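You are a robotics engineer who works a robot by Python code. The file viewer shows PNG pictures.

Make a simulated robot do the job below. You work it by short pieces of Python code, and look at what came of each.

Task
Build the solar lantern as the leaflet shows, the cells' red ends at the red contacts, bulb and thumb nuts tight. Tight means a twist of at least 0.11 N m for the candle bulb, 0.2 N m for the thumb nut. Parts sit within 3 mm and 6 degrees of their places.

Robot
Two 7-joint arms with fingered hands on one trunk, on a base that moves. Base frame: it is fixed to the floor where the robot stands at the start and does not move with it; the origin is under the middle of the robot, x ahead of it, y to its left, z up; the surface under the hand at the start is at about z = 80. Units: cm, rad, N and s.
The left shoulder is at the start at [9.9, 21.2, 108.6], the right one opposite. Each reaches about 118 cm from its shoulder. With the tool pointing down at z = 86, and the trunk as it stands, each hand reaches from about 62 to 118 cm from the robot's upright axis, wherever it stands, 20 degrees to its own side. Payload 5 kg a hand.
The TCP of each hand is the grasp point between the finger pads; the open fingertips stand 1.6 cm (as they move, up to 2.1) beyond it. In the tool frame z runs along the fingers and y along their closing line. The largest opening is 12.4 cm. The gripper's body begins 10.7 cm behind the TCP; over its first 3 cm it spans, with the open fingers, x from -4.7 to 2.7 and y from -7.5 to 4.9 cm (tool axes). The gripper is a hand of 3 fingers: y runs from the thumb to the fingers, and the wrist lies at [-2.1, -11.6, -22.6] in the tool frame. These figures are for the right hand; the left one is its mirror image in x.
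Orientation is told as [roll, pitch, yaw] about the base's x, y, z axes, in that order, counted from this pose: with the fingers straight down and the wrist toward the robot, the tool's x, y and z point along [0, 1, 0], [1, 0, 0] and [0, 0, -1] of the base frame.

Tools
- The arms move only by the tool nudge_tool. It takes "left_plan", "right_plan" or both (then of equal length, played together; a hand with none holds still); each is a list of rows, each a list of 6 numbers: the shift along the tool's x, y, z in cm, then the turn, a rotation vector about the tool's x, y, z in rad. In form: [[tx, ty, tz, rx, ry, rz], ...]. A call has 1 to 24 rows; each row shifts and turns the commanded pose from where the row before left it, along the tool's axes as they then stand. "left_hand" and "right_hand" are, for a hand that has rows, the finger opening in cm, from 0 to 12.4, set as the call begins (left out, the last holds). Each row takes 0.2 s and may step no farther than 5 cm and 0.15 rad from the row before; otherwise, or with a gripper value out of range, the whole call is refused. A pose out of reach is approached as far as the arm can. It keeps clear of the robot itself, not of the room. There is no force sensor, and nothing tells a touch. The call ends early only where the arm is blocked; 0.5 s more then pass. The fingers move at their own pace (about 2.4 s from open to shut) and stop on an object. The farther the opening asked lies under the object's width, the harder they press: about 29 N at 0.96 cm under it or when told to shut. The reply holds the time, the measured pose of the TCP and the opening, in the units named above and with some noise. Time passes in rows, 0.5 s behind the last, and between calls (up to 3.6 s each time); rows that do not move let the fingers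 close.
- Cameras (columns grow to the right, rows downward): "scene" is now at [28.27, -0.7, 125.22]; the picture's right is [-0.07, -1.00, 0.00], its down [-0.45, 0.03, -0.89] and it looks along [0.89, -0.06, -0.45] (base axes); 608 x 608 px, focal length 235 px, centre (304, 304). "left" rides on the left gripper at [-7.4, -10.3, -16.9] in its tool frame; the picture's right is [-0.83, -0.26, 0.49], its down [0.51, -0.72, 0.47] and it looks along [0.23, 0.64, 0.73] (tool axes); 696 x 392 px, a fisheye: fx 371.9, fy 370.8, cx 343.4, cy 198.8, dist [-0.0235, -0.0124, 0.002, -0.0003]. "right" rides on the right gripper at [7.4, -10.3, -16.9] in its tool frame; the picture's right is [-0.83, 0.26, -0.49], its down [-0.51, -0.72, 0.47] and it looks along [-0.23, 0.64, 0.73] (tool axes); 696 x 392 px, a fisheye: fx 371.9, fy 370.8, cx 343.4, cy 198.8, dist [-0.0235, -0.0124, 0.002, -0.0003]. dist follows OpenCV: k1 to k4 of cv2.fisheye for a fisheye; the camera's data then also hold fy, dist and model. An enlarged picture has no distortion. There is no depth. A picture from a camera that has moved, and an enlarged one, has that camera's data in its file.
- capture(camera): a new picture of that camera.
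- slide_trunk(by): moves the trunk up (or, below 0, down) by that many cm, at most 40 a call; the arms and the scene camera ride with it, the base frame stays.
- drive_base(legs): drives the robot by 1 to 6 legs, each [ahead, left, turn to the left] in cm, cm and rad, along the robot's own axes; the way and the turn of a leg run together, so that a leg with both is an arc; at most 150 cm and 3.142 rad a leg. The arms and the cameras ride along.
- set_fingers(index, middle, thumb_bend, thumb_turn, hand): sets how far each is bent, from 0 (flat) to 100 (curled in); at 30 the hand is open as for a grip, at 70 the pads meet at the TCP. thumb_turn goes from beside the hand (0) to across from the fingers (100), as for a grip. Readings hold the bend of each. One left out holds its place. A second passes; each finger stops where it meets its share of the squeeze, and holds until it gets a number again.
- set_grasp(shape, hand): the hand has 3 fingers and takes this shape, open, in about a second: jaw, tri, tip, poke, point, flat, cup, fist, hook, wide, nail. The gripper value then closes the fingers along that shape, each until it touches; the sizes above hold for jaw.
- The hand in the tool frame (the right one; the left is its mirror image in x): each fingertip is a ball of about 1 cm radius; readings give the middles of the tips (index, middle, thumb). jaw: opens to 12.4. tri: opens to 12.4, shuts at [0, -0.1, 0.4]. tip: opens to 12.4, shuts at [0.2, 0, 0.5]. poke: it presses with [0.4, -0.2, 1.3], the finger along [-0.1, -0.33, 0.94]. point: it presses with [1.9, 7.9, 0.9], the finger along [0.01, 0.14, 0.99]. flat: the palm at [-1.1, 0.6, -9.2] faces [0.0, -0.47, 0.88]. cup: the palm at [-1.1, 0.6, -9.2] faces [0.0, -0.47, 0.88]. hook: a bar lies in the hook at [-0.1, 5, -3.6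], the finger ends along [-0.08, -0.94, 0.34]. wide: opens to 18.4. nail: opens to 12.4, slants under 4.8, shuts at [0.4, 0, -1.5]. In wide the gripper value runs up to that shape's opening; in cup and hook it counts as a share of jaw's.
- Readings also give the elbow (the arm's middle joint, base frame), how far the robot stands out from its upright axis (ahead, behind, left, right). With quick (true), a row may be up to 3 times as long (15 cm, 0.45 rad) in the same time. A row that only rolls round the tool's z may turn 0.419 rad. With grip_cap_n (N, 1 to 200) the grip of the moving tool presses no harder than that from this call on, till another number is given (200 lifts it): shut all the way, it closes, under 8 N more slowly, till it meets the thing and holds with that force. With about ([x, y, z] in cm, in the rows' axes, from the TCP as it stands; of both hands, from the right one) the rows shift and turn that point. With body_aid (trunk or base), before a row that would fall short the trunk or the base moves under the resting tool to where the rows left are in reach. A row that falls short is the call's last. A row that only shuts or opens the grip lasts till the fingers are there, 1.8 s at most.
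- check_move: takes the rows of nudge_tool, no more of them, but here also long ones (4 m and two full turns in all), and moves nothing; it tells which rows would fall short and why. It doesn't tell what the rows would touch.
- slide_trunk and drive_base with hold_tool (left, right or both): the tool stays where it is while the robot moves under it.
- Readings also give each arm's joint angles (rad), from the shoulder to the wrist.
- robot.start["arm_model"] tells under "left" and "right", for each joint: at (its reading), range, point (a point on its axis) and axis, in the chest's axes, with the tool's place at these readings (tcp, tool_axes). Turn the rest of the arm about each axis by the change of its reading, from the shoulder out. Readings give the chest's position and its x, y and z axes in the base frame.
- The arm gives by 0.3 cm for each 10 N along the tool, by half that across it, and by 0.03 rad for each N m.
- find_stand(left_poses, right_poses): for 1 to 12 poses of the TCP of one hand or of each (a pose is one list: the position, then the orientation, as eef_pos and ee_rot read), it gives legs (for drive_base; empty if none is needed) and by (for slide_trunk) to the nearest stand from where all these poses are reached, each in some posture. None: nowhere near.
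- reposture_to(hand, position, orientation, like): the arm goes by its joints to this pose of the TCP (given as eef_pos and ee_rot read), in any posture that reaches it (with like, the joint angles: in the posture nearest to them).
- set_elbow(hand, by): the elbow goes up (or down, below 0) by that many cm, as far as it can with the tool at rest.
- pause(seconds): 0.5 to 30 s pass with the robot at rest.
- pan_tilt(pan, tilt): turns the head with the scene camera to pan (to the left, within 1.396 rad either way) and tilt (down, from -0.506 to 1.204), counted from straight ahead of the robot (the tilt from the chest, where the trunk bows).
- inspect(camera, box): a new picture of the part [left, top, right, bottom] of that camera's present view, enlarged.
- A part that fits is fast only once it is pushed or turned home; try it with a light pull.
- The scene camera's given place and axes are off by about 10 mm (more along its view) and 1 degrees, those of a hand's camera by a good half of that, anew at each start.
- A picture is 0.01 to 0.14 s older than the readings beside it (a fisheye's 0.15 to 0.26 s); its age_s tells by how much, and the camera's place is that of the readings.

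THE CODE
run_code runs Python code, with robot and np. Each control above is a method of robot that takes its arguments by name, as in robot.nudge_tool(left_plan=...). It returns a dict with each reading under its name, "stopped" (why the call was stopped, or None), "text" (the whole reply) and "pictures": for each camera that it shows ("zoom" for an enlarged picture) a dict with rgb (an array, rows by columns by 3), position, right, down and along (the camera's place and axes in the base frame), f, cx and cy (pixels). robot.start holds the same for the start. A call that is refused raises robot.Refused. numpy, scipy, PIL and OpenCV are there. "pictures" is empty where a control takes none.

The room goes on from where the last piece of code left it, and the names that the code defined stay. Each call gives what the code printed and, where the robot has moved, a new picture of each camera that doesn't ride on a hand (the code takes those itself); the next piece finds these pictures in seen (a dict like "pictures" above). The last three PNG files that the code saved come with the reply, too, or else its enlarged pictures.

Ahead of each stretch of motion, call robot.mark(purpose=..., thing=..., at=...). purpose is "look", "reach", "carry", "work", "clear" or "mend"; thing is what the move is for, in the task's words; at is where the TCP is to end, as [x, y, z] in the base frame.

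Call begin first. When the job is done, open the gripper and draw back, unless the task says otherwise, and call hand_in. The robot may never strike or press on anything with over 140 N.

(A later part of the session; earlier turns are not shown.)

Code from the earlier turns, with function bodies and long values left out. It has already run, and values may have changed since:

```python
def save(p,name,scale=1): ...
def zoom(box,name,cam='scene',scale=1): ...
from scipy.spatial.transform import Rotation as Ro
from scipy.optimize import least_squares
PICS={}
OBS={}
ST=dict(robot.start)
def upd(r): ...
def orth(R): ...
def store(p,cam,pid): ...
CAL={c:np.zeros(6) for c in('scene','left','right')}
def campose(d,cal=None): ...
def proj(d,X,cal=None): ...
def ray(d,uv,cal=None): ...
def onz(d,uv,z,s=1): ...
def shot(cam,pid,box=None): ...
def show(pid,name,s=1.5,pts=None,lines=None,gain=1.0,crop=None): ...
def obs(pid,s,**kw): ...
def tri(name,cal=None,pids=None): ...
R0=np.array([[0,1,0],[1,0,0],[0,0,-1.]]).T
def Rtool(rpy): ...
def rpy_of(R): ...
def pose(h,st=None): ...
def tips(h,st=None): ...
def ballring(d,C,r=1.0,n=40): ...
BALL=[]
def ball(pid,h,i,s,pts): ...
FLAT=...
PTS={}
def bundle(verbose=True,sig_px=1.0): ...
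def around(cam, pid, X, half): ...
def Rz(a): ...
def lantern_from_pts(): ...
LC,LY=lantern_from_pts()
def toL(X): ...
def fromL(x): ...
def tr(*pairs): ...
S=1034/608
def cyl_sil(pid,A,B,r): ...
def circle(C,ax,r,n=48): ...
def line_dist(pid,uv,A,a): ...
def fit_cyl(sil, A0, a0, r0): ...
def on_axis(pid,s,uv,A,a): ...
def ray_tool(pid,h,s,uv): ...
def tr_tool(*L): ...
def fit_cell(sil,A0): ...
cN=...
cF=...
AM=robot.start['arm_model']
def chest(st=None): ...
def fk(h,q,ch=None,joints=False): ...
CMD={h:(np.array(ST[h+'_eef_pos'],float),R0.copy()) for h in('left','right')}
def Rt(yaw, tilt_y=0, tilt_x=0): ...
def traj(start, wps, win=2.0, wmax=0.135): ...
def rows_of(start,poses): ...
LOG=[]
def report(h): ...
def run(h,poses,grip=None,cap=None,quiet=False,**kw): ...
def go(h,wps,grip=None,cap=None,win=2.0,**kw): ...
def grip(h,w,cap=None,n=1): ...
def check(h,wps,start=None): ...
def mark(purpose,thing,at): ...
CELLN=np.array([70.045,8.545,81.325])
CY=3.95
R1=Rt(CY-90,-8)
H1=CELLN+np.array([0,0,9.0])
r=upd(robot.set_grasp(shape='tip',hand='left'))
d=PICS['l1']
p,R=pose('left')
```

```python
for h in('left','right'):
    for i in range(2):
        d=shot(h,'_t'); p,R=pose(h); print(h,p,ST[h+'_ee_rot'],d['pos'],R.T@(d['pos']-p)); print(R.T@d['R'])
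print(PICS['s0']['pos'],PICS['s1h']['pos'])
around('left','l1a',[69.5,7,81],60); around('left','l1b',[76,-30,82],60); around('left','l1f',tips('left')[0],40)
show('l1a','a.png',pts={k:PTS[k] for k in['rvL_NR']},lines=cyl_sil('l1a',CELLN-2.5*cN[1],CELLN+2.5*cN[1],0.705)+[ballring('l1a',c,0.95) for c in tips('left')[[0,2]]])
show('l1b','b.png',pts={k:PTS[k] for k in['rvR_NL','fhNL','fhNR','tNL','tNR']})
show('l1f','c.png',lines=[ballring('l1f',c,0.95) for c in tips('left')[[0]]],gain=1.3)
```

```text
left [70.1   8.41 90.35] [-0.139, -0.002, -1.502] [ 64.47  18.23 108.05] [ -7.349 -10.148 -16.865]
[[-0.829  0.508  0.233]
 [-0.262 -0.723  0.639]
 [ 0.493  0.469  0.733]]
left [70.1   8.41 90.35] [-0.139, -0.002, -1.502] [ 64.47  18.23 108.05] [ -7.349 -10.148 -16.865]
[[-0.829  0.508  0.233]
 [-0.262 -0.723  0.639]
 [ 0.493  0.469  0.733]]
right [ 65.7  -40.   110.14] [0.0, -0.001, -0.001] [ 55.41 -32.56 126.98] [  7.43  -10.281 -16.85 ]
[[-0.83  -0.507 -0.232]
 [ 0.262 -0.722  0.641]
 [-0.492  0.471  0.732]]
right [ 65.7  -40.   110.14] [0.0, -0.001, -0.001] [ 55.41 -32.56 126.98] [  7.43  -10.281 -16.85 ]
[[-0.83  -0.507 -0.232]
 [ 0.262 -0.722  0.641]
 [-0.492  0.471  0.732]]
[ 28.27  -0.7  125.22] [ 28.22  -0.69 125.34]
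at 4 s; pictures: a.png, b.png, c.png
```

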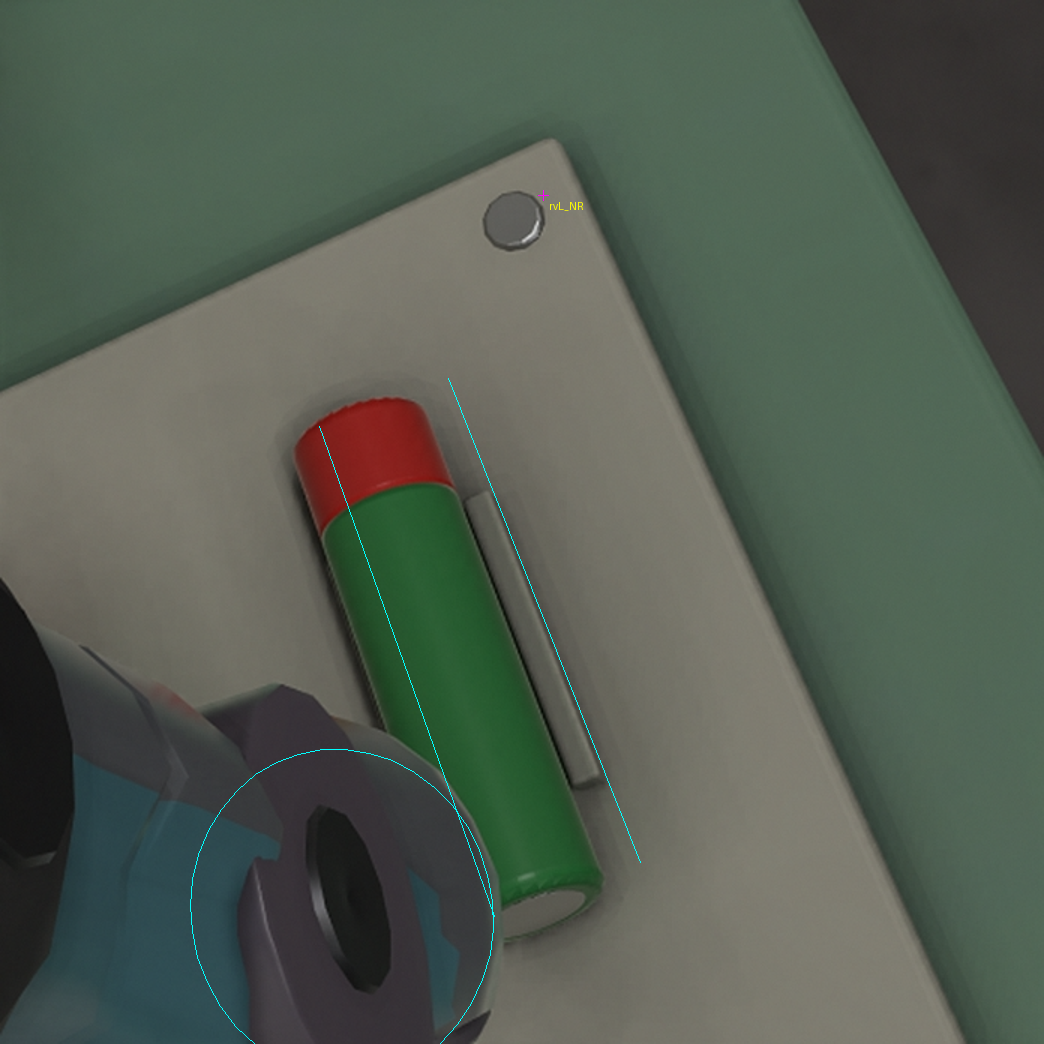

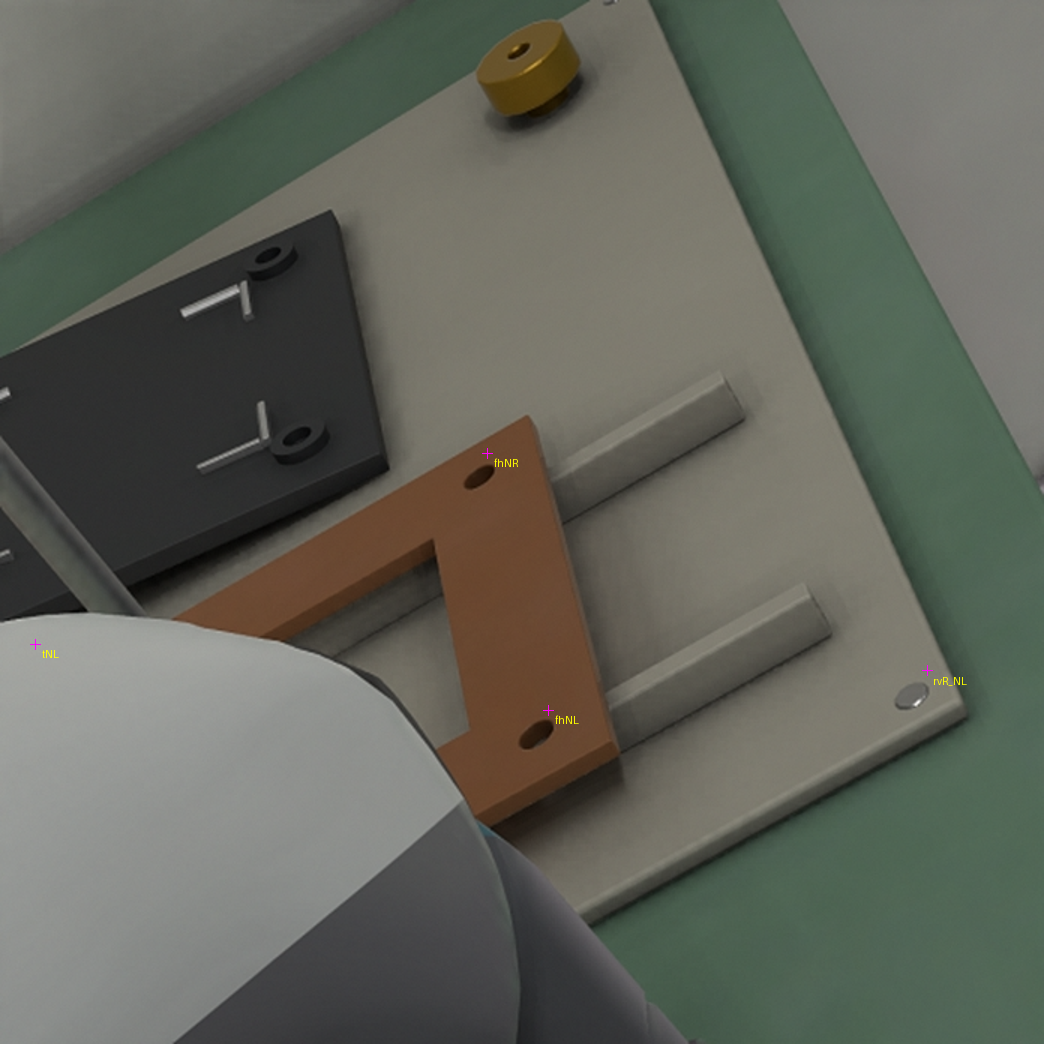

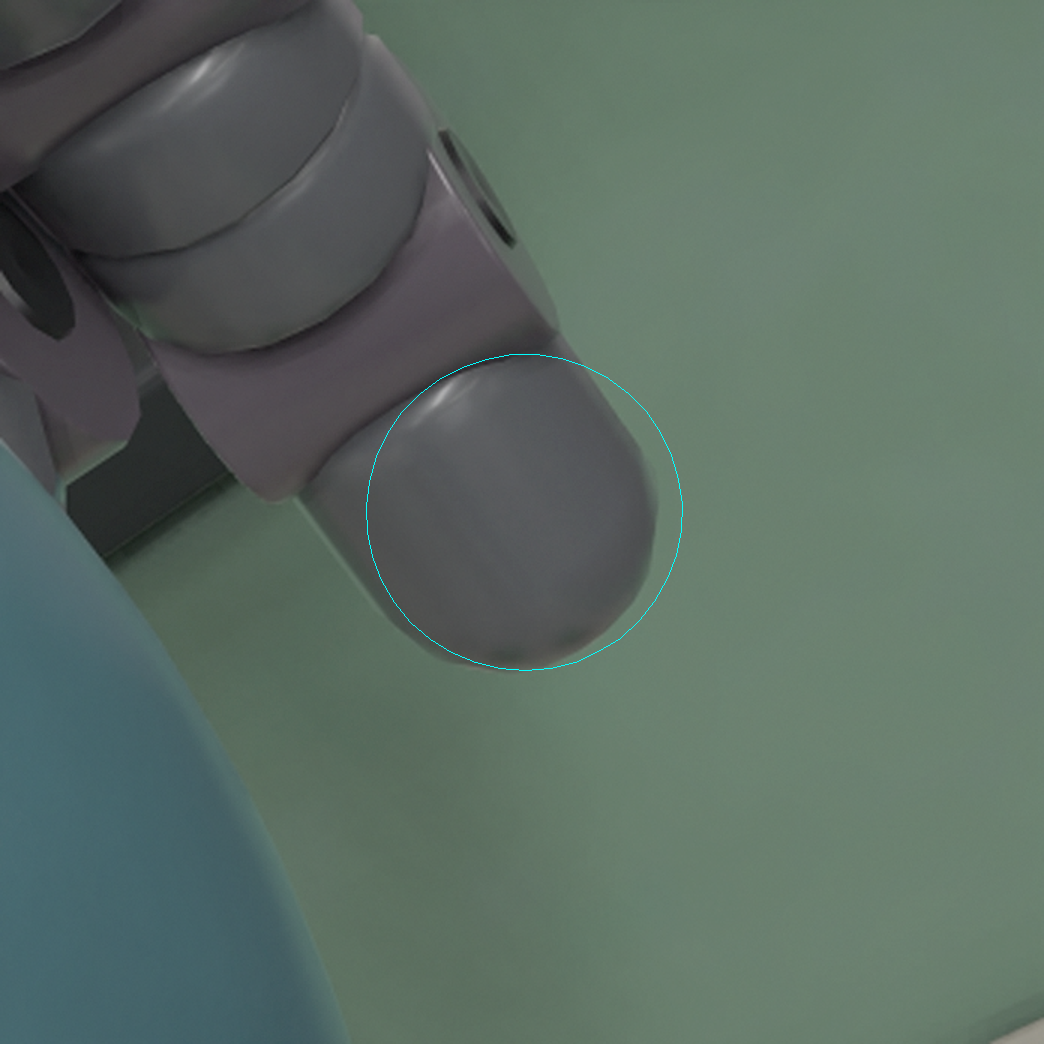

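```python
obs('l1a',1.5,rvL_NR=(513,219.5))
obs('l1b',1.5,rvR_NL=(911,695),fhNL=(536,734),fhNR=(479,477),nut4=(518.5,50.5),rhNL=(297,435),rhNR=(268,255),rvR_NR=(609,0))
del OBS[('l1b','rvR_NR')]
obs('s0r',1033/608,nut4=(860,605),rhNL=(505,526),rhNR=(693,510),rhFL=(403,398))
obs('s0c',S,stud=(521,299)); obs('l0d',1.5,stud=(487,377)); obs('r0d',1.5,stud=(563,412),tNR=(845,298))
obs('s1h',S,rvL_NR=(708.5,957),tFL=(984,176))
del OBS[('s1h','tFL')]
ball('l1f','left',0,1.5,[(655,490),(656,540),(640,590),(605,632),(560,660),(510,671),(460,664)])
ball('l1a','left',2,1.5,[(390,733),(440,770),(478,820),(497,870),(503,920),(497,980)])
ball('s1h','left',0,S,[(661,645),(668,670),(690,683),(712,680)])
ball('s1h','left',2,S,[(397,672),(390,697),(372,712),(350,716)])
ball('s1h','left',1,S,[(466,412),(482,398),(503,396),(523,405)])
MT={'right':np.array([7.41,-10.28,-16.88]),'left':np.array([-7.41,-10.28,-16.88])}
MR={'right':orth(np.array([[-0.8295,-0.5075,-0.2322],[0.2623,-0.722,0.6403],[-0.4927,0.4703,0.7322]]))}
MR['left']=np.diag([-1,1,1.])@MR['right']@np.diag([-1,1,1.])
def tcp_cam(d):
    h=d['cam']; R=d['R']@MR[h].T; return d['pos']-R@MT[h],R
for k in('l0b','l1a','r0b'):
    d=PICS[k]; p,R=tcp_cam(d); q=d['st']; pf,Rf=fk(d['cam'],q[d['cam']+'_joint angles'],chest(q))
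    print(k,'cam',p,np.degrees(rpy_of(R)),'read',q[d['cam']+'_eef_pos'],np.degrees(q[d['cam']+'_ee_rot']),'fk',pf,np.degrees(rpy_of(Rf)))
def stn(d): return (d['cam'],)+tuple(np.round(d['pos'],2))
OFF={}
def campose(d,cal=None):
    cal=cal or CAL; c=cal[d['cam']]; pos=d['pos']+d['R']@c[:3]; R=d['R']@Ro.from_rotvec(c[3:]).as_matrix()
    o=cal.get(stn(d))
    if o is not None: pos=pos+o[:3]; R=Ro.from_rotvec(o[3:]).as_matrix()@R
    return pos,R
def bundle(verbose=True,sig_px=1.0,st_t=0.06,st_r=0.001,sball=0.15):
    names=sorted({k for (_,k) in OBS})
    names=[k for k in names if len({(PICS[p]['cam'],)+tuple(np.round(PICS[p]['pos']/3)) for (p,k2) in OBS if k2==k})>=2]
    X0=np.array([PTS[k] if k in PTS else tri(k)[0] for k in names]); idx={k:i for i,k in enumerate(names)}
    ob=[(p,k,uv) for (p,k),uv in OBS.items() if k in idx]
    sts=sorted({stn(PICS[p]) for p,k,uv in ob}); keys=['scene','left','right']+sts; nk=6*len(keys)
    x0=np.concatenate([CAL.get(c,np.zeros(6)) for c in keys]+[[0.92,1.03],X0.ravel()])
    byp={}
    for p,k,uv in ob: byp.setdefault(p,[]).append((k,uv))
    def res(x,det=False):
        cal={c:x[6*i:6*i+6] for i,c in enumerate(keys)}; rb=x[nk:nk+2]; X=x[nk+2:].reshape(-1,3); out=[]; info=[]
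        for c in keys:
            s=(1.0,0.0175) if c=='scene' else (0.5,0.01) if isinstance(c,str) else (st_t,st_r)
            out+=list(cal[c][:3]/s[0])+list(cal[c][3:]/s[1])
        out+=list((rb-[0.92,1.03])/0.05)
        for p,L in byp.items():
            E=proj(p,X[[idx[k] for k,_ in L]],cal)-np.array([uv for _,uv in L]); out+=list(E.ravel()/(sig_px*max(1,PICS[p]['f']/1500)))
            if det: info+=[(p,k,np.round(e,1)) for (k,_),e in zip(L,E)]
        for p,h,i,uvs in BALL:
            d=PICS[p]
            if d['cam']==h:
                pp,RR=tcp_cam(d); C=pp+RR@np.array(d['st'][h+'_fingertips'][i]); c2={h:cal[h]}
            else: C=tips(h,d['st'])[i]; c2=cal
            ee=[]
            for uv in uvs:
                o,v=ray(p,uv,c2); ee.append(np.linalg.norm(np.cross(C-o,v))-rb[int(i==2)])
            out+=list(np.array(ee)/sball); info.append((p,h+str(i),np.round(ee,2)))
        for g in FLAT:
            zs=np.array([X[idx[k]][2] for k in g if k in idx])
            if len(zs)>1: out+=list((zs-zs.mean())/0.03)
        return info if det else np.array(out)
    s=least_squares(res,x0,loss='soft_l1',f_scale=2.0,x_scale='jac',max_nfev=40)
    for i,c in enumerate(keys): CAL[c]=s.x[6*i:6*i+6].copy()
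    for k in names: PTS[k]=s.x[nk+2:].reshape(-1,3)[idx[k]].copy()
    cov=np.linalg.pinv(s.jac.T@s.jac); sd=np.sqrt(np.diag(cov))
    print('cost',s.cost,'rb',s.x[nk:nk+2])
    for i,c in enumerate(keys): print(c if isinstance(c,str) else [str(x) for x in c],CAL[c][:3],np.degrees(CAL[c][3:]),'sd',sd[6*i:6*i+3] if i<3 else '')
    if verbose:
        for k in names: print(k,PTS[k],sd[nk+2:].reshape(-1,3)[idx[k]])
        for t in res(s.x,True):
            if np.abs(t[2]).max()>1.5 or len(t[2])>2: print(t)
bundle()
```

```text
l0b cam [ 57.98   27.407 106.53 ] [-0.051  0.02  -0.046] read [58.02, 27.48, 106.43] [-0.057  0.057  0.   ] fk [ 58.166  27.383 106.544] [0.009 0.009 0.032]
l1a cam [70.188  8.307 90.319] [ -7.906  -0.046 -86.035] read [70.1, 8.41, 90.35] [ -7.964  -0.115 -86.058] fk [70.186  8.293 90.357] [ -7.826  -0.061 -86.03 ]
r0b cam [ 65.726 -39.978 110.095] [ 0.07  -0.077 -0.051] read [65.72, -40.01, 110.12] [ 0.    -0.057 -0.057] fk [ 65.788 -40.047 110.117] [ 0.027  0.038 -0.04 ]
cost 19.52658608438007 rb [0.903 1.091]
scene [ 0.85   0.895 -1.228] [ 0.146  0.118 -0.277] sd [0.176 0.117 0.085]
left [-0.303  0.118  0.261] [ 0.424 -0.842  0.364] sd [0.055 0.079 0.096]
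right [ 0.005 -0.669  0.008] [-0.148 -0.105 -0.241] sd [0.131 0.086 0.168]
['left', '47.7', '20.02', '123.42'] [ 0.019  0.007 -0.023] [ 0.011 -0.01   0.044] sd 
['left', '64.47', '18.23', '108.05'] [-0.06   0.026 -0.006] [ 0.006  0.022 -0.051] sd 
['right', '55.43', '-32.58', '126.97'] [ 0.02  -0.008  0.018] [-0.006 -0.005  0.   ] sd 
['scene', '28.22', '-0.69', '125.34'] [ 0.     0.001 -0.006] [0.    0.002 0.001] sd 
['scene', '28.27', '-0.7', '125.22'] [-0.005 -0.004  0.005] [-0.001 -0.002 -0.001] sd 
cFL [86.822 -2.419 82.01 ] [0.131 0.059 0.111]
cFR [ 90.125 -15.401  82.01 ] [0.141 0.07  0.11 ]
cNL [73.814 -5.651 82.012] [0.1   0.05  0.108]
cNR [ 77.206 -18.721  82.018] [0.11  0.064 0.109]
fhFL [ 87.041 -25.099  81.978] [0.134 0.075 0.11 ]
fhFR [ 87.602 -35.128  81.974] [0.146 0.098 0.111]
fhNL [ 77.02  -25.609  81.978] [0.108 0.069 0.105]
fhNR [ 77.577 -35.634  81.966] [0.121 0.091 0.109]
nut1 [101.081 -42.086  81.931] [0.329 0.162 0.258]
nut2 [ 96.974 -45.352  81.921] [0.303 0.175 0.257]
nut4 [ 75.049 -54.76   82.021] [0.161 0.193 0.145]
pFL [75.398 35.461 92.089] [0.178 0.126 0.148]
pFR [75.996 27.019 92.093] [0.17  0.083 0.149]
rhFR [ 93.059 -51.917  82.566] [0.291 0.218 0.26 ]
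rhNL [ 82.234 -42.423  81.581] [0.156 0.165 0.136]
rhNR [ 82.933 -52.413  81.572] [0.176 0.199 0.146]
rvL_FR [100.627   6.445  80.621] [0.187 0.12  0.106]
rvL_NR [68.348  4.212 80.614] [0.072 0.041 0.099]
rvR_FL [102.521 -21.089  80.615] [0.187 0.105 0.105]
rvR_NL [ 70.224 -23.292  80.617] [0.096 0.066 0.101]
stud [ 81.953 -10.504  86.301] [0.106 0.049 0.097]
tFL [85.543 -4.43  96.327] [0.113 0.05  0.084]
tFR [ 87.979 -14.097  96.336] [0.121 0.056 0.085]
tNL [75.832 -6.893 96.329] [0.094 0.049 0.08 ]
tNR [ 78.347 -16.557  96.346] [0.098 0.055 0.081]
('s0b', 'cNR', array([0.5, 2.1]))
('l0f', 'left0', array([-0.06, -0.04,  0.01,  0.05,  0.07,  0.09,  0.08]))
('l0f', 'left1', array([ 0.07,  0.02,  0.02, -0.01, -0.01, -0.01, -0.03, -0.05]))
('r0f', 'right0', array([-0.05, -0.07, -0.07, -0.02, -0.  ,  0.02,  0.06]))
('r0f', 'right1', array([ 0.07,  0.02, -0.  , -0.02, -0.03, -0.04, -0.03, -0.  ]))
('s0rf', 'right0', array([-0.03, -0.03, -0.  ,  0.06,  0.04]))
('s0rf', 'right1', array([ 0.07,  0.02,  0.04, -0.02]))
('s0rf', 'right2', array([ 0.01,  0.02, -0.01, -0.02]))
('s0lf', 'left0', array([ 0.01,  0.01,  0.01,  0.02, -0.01]))
('s0lf', 'left1', array([-0.02, -0.06, -0.07, -0.06, -0.02]))
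('s0lf', 'left2', array([-0.  ,  0.01,  0.02,  0.04,  0.04]))
('l1f', 'left0', array([-0.  , -0.01, -0.01, -0.02, -0.02, -0.  ,  0.  ]))
('l1a', 'left2', array([0.08, 0.07, 0.07, 0.06, 0.06, 0.07]))
('s1h', 'left0', array([ 0.03, -0.05, -0.08, -0.03]))
('s1h', 'left2', array([ 0.01,  0.02, -0.01, -0.06]))
('s1h', 'left1', array([ 0.05,  0.03, -0.02, -0.01]))
at 4 s; pictures: none, as the robot has not moved
```

```python
LC,LY=lantern_from_pts(); print(LC,np.degrees(LY))
print([tr(('s0e',S,a),('l0e',1.5,b))[0] for a,b in [((415,591),(404,662)),((661,569),(635,515)),((378,908),(703,950)),((644,880),(958,791))]])
ZT=80.5
cN=fit_cell([('s0e',S,[(300,741),(630,708),(300,871),(630,840)]),('l0e',1.5,[(525,853),(846,651),(610,958),(932,757)]),('l1a',1.5,[(323,537),(385,728),(456,488),(595,858)])],[70.3,9])
cF=fit_cell([('s0e',S,[(340,445),(650,418),(345,565),(680,535)]),('l0e',1.5,[(250,579),(540,389),(322,677),(617,487)])],[75.2,9])
print(cN);print(cF)
eN=[on_axis('l0e',1.5,(548,915),*cN[:2]),on_axis('s0e',S,(736,769),*cN[:2])]; eF=[on_axis('l0e',1.5,(268,638),*cF[:2]),on_axis('s0e',S,(745,470),*cF[:2])]
CELLN=np.mean(eN,0); CELLF=np.mean(eF,0); print(eN,eF,CELLN,CELLF)
mark('reach','cell',H1)
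r=upd(robot.set_elbow(hand='left',by=22)); print(r['text'])
d=shot('left','_t'); print(tcp_cam(d)[0])
```

```text
[ 81.925 -10.494  82.012] 14.321015803759263
[array([74.295, 10.297, 80.532]), array([74.482,  7.356, 80.538]), array([69.308,  9.963, 80.516]), array([69.5  ,  7.002, 80.566])]
(array([70.307,  9.   , 81.215]), array([-0.066,  0.998,  0.   ]), np.float64(0.7148814833763638), array([ 0.   ,  0.027, -0.029, -0.023, -0.006,  0.011, -0.01 , -0.037, -0.038, -0.011,  0.033,  0.022]))
(array([75.24 ,  9.   , 81.208]), array([-0.069,  0.998,  0.   ]), np.float64(0.7078280373075853), array([ 0.007,  0.003, -0.004,  0.001, -0.009, -0.001, -0.001, -0.   ]))
[array([70.17 , 11.076, 81.215]), array([70.504,  6.024, 81.215])] [array([75.073, 11.401, 81.208]), array([75.422,  6.381, 81.208])] [70.337  8.55  81.215] [75.248  8.891 81.208]
time_s: 6.5
left_eef_pos: [70.14, 8.43, 90.34]
left_ee_rot: [-0.141, 0.0, -1.502]
left_width: 6.8
left_shape: tip
left_bend: [48.0, 93.0, 47.0, 100.0]
left_fingertips: [[-0.03, 4.29, 0.59], [1.34, -0.42, -5.68], [-0.01, -4.6, 0.45]]
left_joint angles: [2.274, 0.813, -1.59, 1.742, 2.107, -1.129, -0.63]
left_elbow: [45.39, 53.77, 110.83]
right_eef_pos: [65.74, -40.0, 110.11]
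right_ee_rot: [0.0, -0.001, -0.001]
right_width: 12.39
right_shape: jaw
right_bend: [30.0, 30.0, 30.0, 97.0]
right_fingertips: [[0.94, 7.16, 0.38], [-1.63, 7.19, 0.45], [-0.08, -7.17, 0.18]]
right_joint angles: [0.571, 2.08, 0.295, 2.035, 1.74, -0.99, 0.668]
right_elbow: [14.79, -62.47, 132.58]
trunk travel left (down, up): [-27.5, 28.8]
robot x, y, heading: [-0.17, -0.19, -0.003]
stands out: [81.2, 29.7, 61.6, 72.0]
chest position: [8.33, 0.05, 109.86]
chest axes: [[0.8073, 0.0, -0.5901], [-0.0001, 1.0, -0.0001], [0.5901, 0.0001, 0.8073]]
head pan, tilt: [-0.066, 0.468]
[70.225  8.329 90.312]
at 6 s; pictures: scene
```

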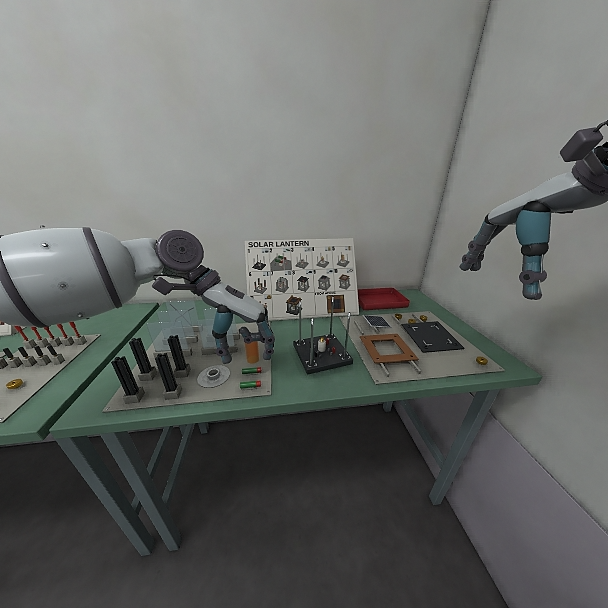

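```python
def tcp_now(h):
    d=shot(h,'_t'+h); return tcp_cam(d)
def anchor(h):
    p,R=tcp_now(h); e=p-CMD[h][0]; er=np.degrees(Ro.from_matrix(R@CMD[h][1].T).as_rotvec()); CMD[h]=(p,R); print('  anchor',h,p,'shift',e,er)
def dev(h):
    p,R=tcp_now(h); e=p-CMD[h][0]; er=np.degrees(Ro.from_matrix(R@CMD[h][1].T).as_rotvec()); print('  dev',h,p,'off',e,er); return e,er
def tipsw(h):
    p,R=tcp_now(h); return p+np.array(ST[h+'_fingertips'])@R.T
def rings(pid,h,idx=(0,1,2)):
    T=tipsw(h); return [ballring(pid,T[i],1.08 if i==2 else 0.91) for i in idx]
anchor('left')
ZT=80.53; CELLN[2]=CELLF[2]=81.24
PINCH=np.array([0,-0.06,0.52])
G1=CELLN+[0,0,0.45]-R1@PINCH
mark('reach','cell',G1)
go('left',[(G1+[0,0,2.0],R1,2.5),(G1,R1,1.0)]); dev('left')
print(ST['left_elbow'])
around('scene','s2',CELLN,26); show('s2','a.png',s=1.7,gain=1.3,lines=rings('s2','left',(0,2))+cyl_sil('s2',CELLN-2.5*cN[1],CELLN+2.5*cN[1],0.705))
around('left','l2',CELLN,80); show('l2','b.png',gain=1.3,lines=rings('l2','left',(0,2))+cyl_sil('l2',CELLN-2.5*cN[1],CELLN+2.5*cN[1],0.705),pts={'rv':PTS['rvL_NR']})
```

```text
anchor left [70.225  8.329 90.312] shift [ 0.18  -0.216 -0.013] [-0.025 -0.045  0.093]
left t 8.1 pos [70.23  8.74 82.35] err [-0.183  0.245  0.145] rot err(deg) [-0.112 -0.044 -0.008] w 6.8 stopped None
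  dev left [70.328  8.694 82.31 ] off [-0.086  0.199  0.105] [-0.097 -0.102  0.064]
[45.12, 53.72, 107.58]
at 8 s; pictures: scene, a.png, b.png
```

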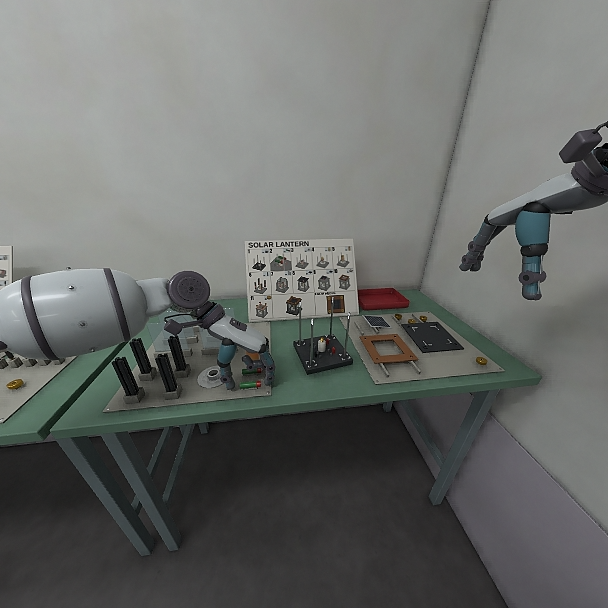

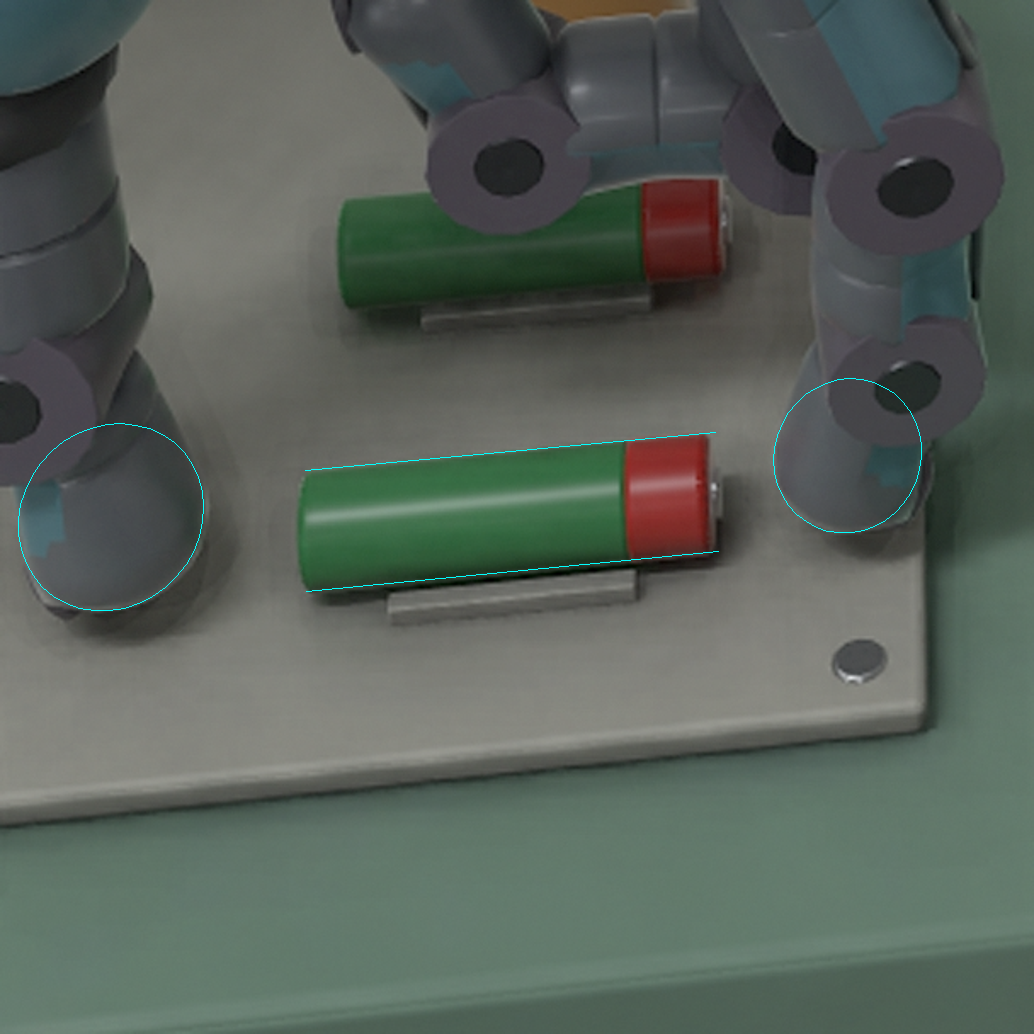

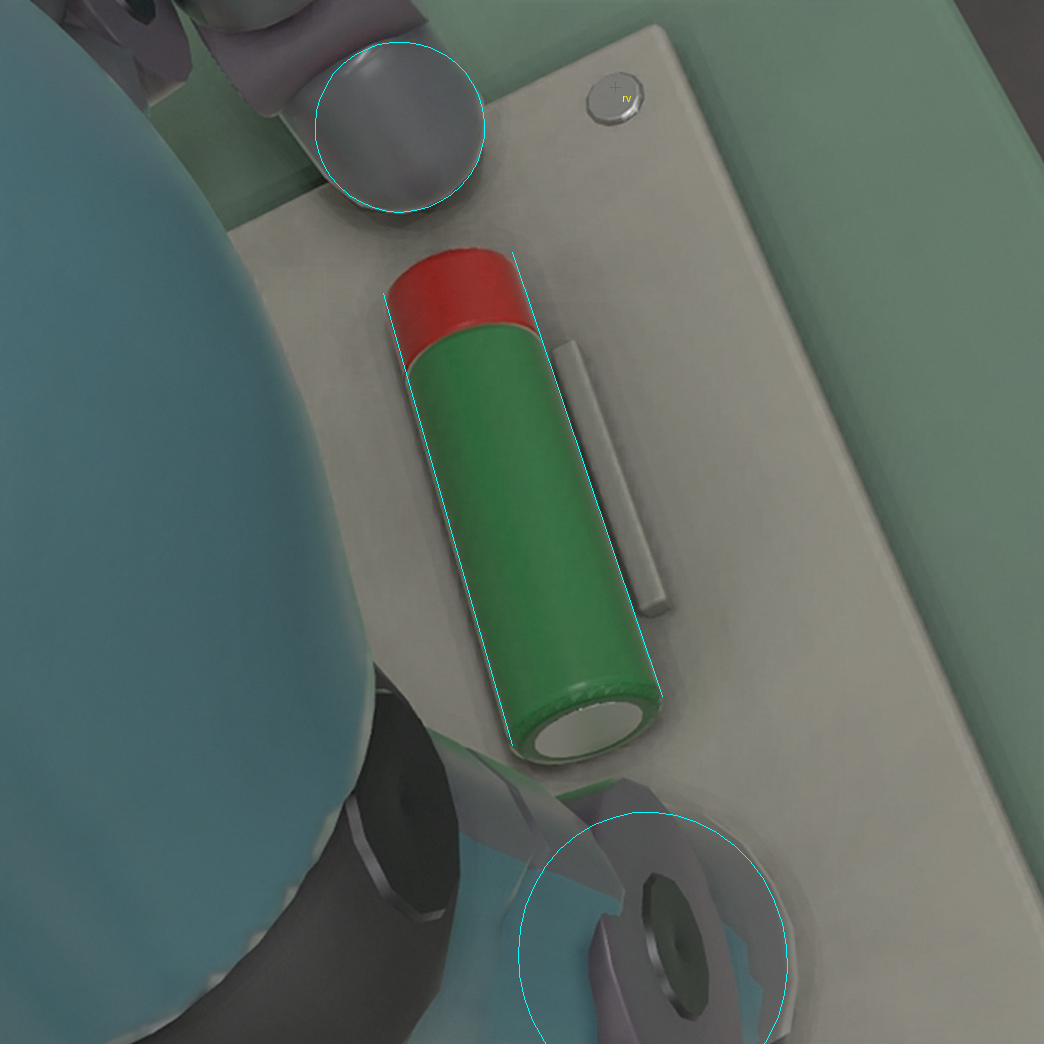

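```python
obs('l2',1.5,rvL_NR=(615,98)); obs('s2',S,rvL_NR=(859,659))
mark('reach','cell',G1)
p=CMD['left'][0]+[0.03,-0.12,-0.15]
run('left',[(p,R1)],quiet=True)
grip('left',0,cap=8); dev('left')
around('scene','s3',CELLN,26); show('s3','a.png',s=1.7,gain=1.3,lines=rings('s3','left',(0,2)))
around('left','l3',CELLN,80); show('l3','b.png',gain=1.3,lines=rings('l3','left',(0,2)))
```

```text
left t 10.5 pos [70.28  8.56 82.14] err [-0.163  0.185  0.085] rot err(deg) [-0.112 -0.044 -0.008] w 4.59 stopped None
  tips [[-0.14, 3.14, 0.49], [1.36, -0.47, -6.46], [0.02, -3.47, 0.35]] bend [56.0, 97.0, 54.0, 100.0]
  dev left [70.422  8.502 82.133] off [-0.022  0.126  0.078] [-0.002  0.001  0.041]
at 11 s; pictures: scene, a.png, b.png
```

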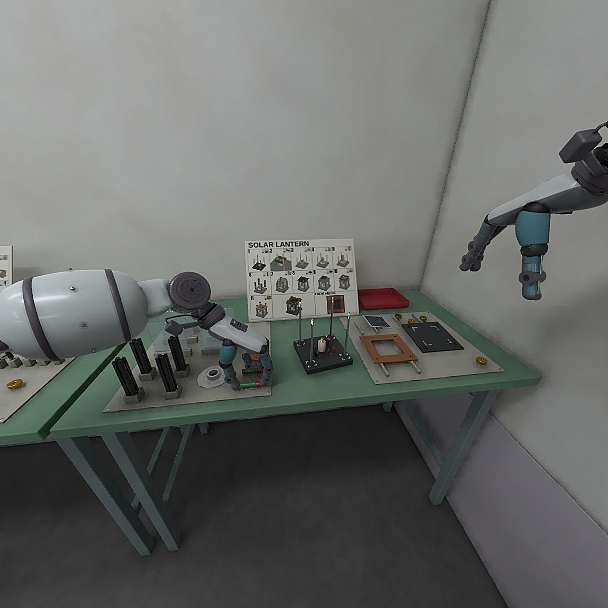

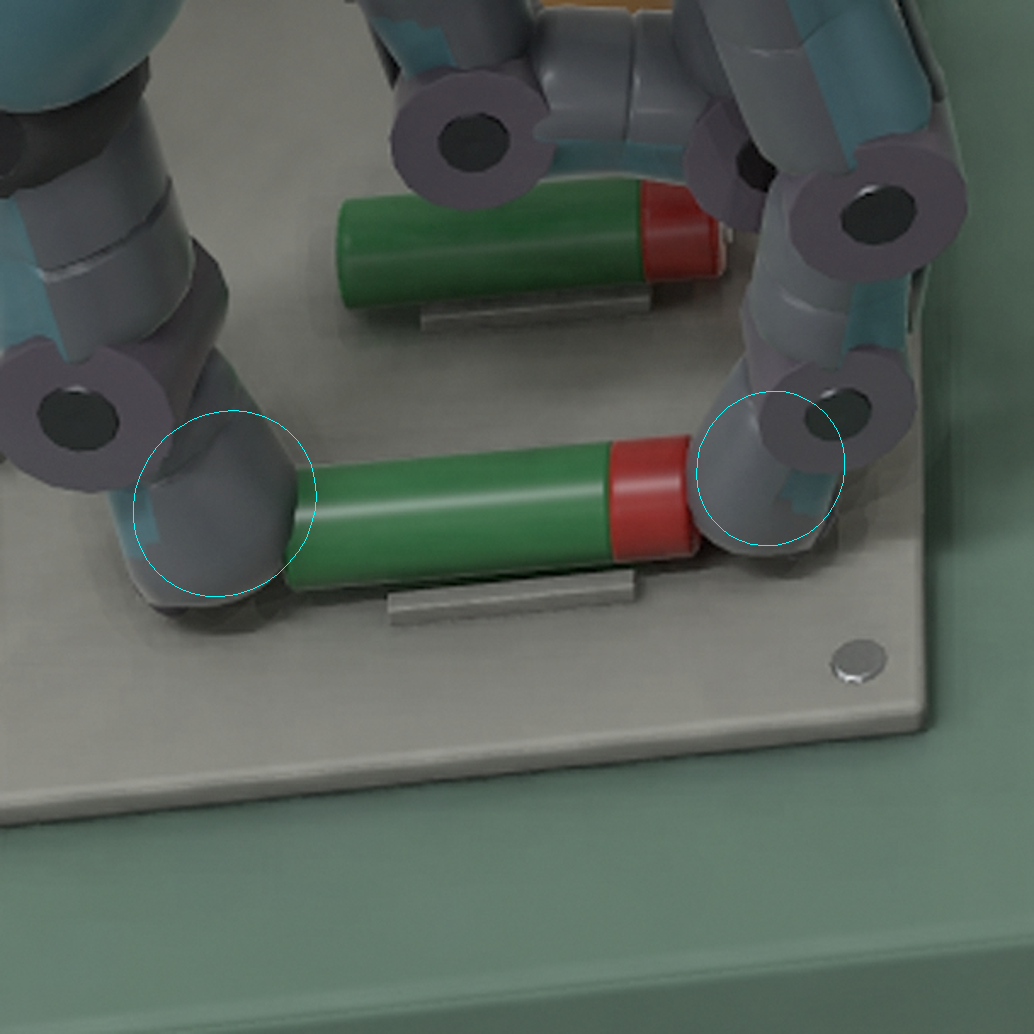

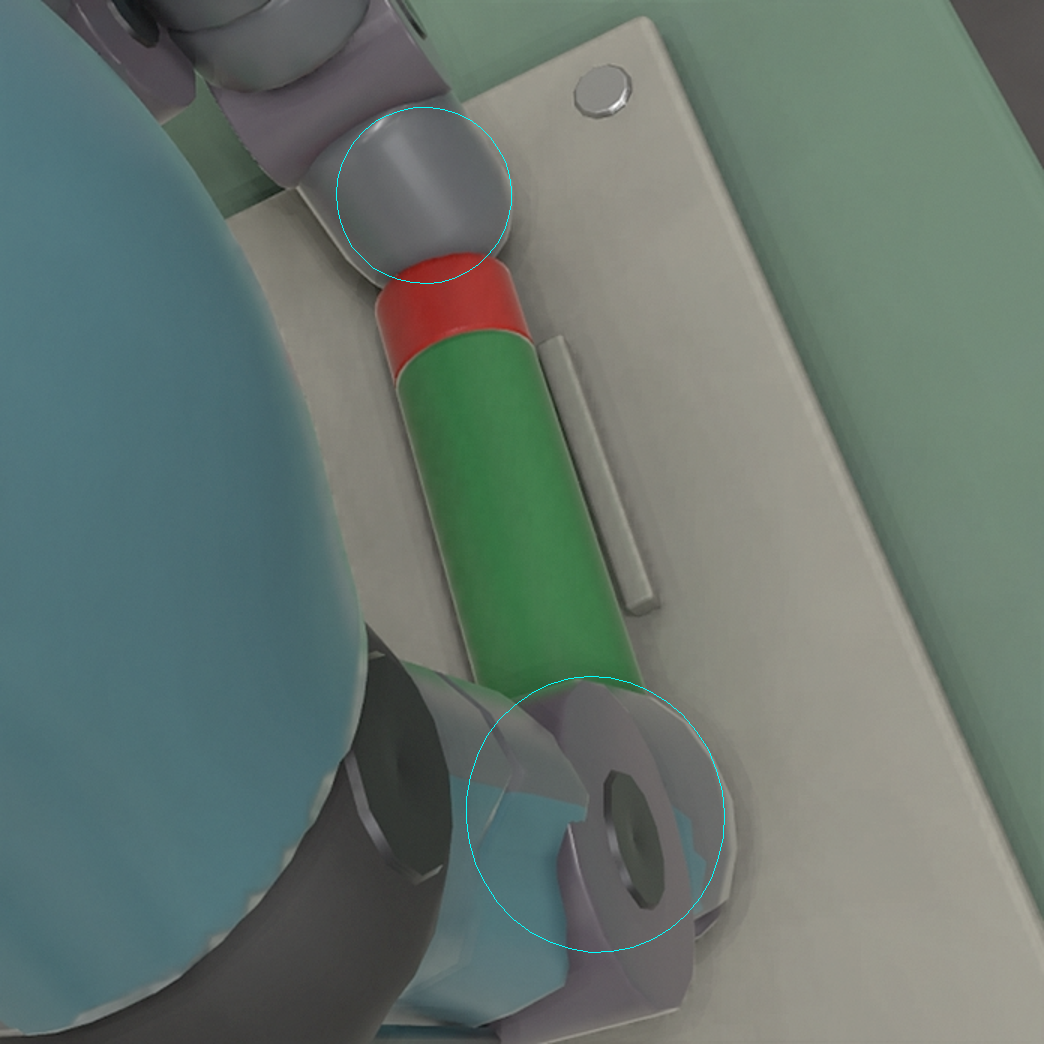

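```python
LYd=np.degrees(LY); R2=Rt(LYd-90,-8)
pg,Rg=tcp_now('left'); cell_t=Rg.T@(CELLN+0.19*cN[1]-pg); print('cell in tool',cell_t)
def place_tcp(X,R,off): return np.array(X)-R@off
P2=place_tcp(fromL([-2.25,0,5.5]),R2,cell_t)
mark('carry','cell',P2)
p0=CMD['left'][0]
go('left',[(p0+[0,0,3],R1,2.0),([73,3.5,99.5],Rt(-82,-8),4.0),([P2[0],P2[1],100.3],R2,3.5),([P2[0],P2[1],96],R2,2.5),(P2,R2,2.5)]); dev('left')
print(ST['left_elbow'],ST['left_fingertips'])
around('scene','s4',fromL([-2.25,0,7]),42); show('s4','a.png',s=1.7,gain=1.4,pts={k:PTS[k] for k in('tNL','tNR','stud')})
around('left','l4',fromL([-2.25,0,3]),85); show('l4','b.png',gain=1.5,pts={k:PTS[k] for k in('tNL','tNR','stud','cNR')})
around('right','r4',fromL([-2.25,0,7]),70); show('r4','c.png',gain=1.5,pts={k:PTS[k] for k in('tNL','tNR','stud','cNR')})
```

```text
cell in tool [ 0.045 -0.244  0.896]
left t 14.3 pos [ 79.78 -10.98  88.45] err [-0.103  0.288  0.044] rot err(deg) [ 0.036  0.09  -0.009] w 4.57 stopped None
  dev left [ 79.75  -11.224  88.448] off [-0.133  0.044  0.043] [-0.07   0.198  0.031]
[55.33, 36.75, 111.79] [[-0.14, 3.14, 0.49], [1.3, -0.41, -7.13], [0.02, -3.47, 0.35]]
at 14 s; pictures: scene, a.png, b.png, c.png
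```

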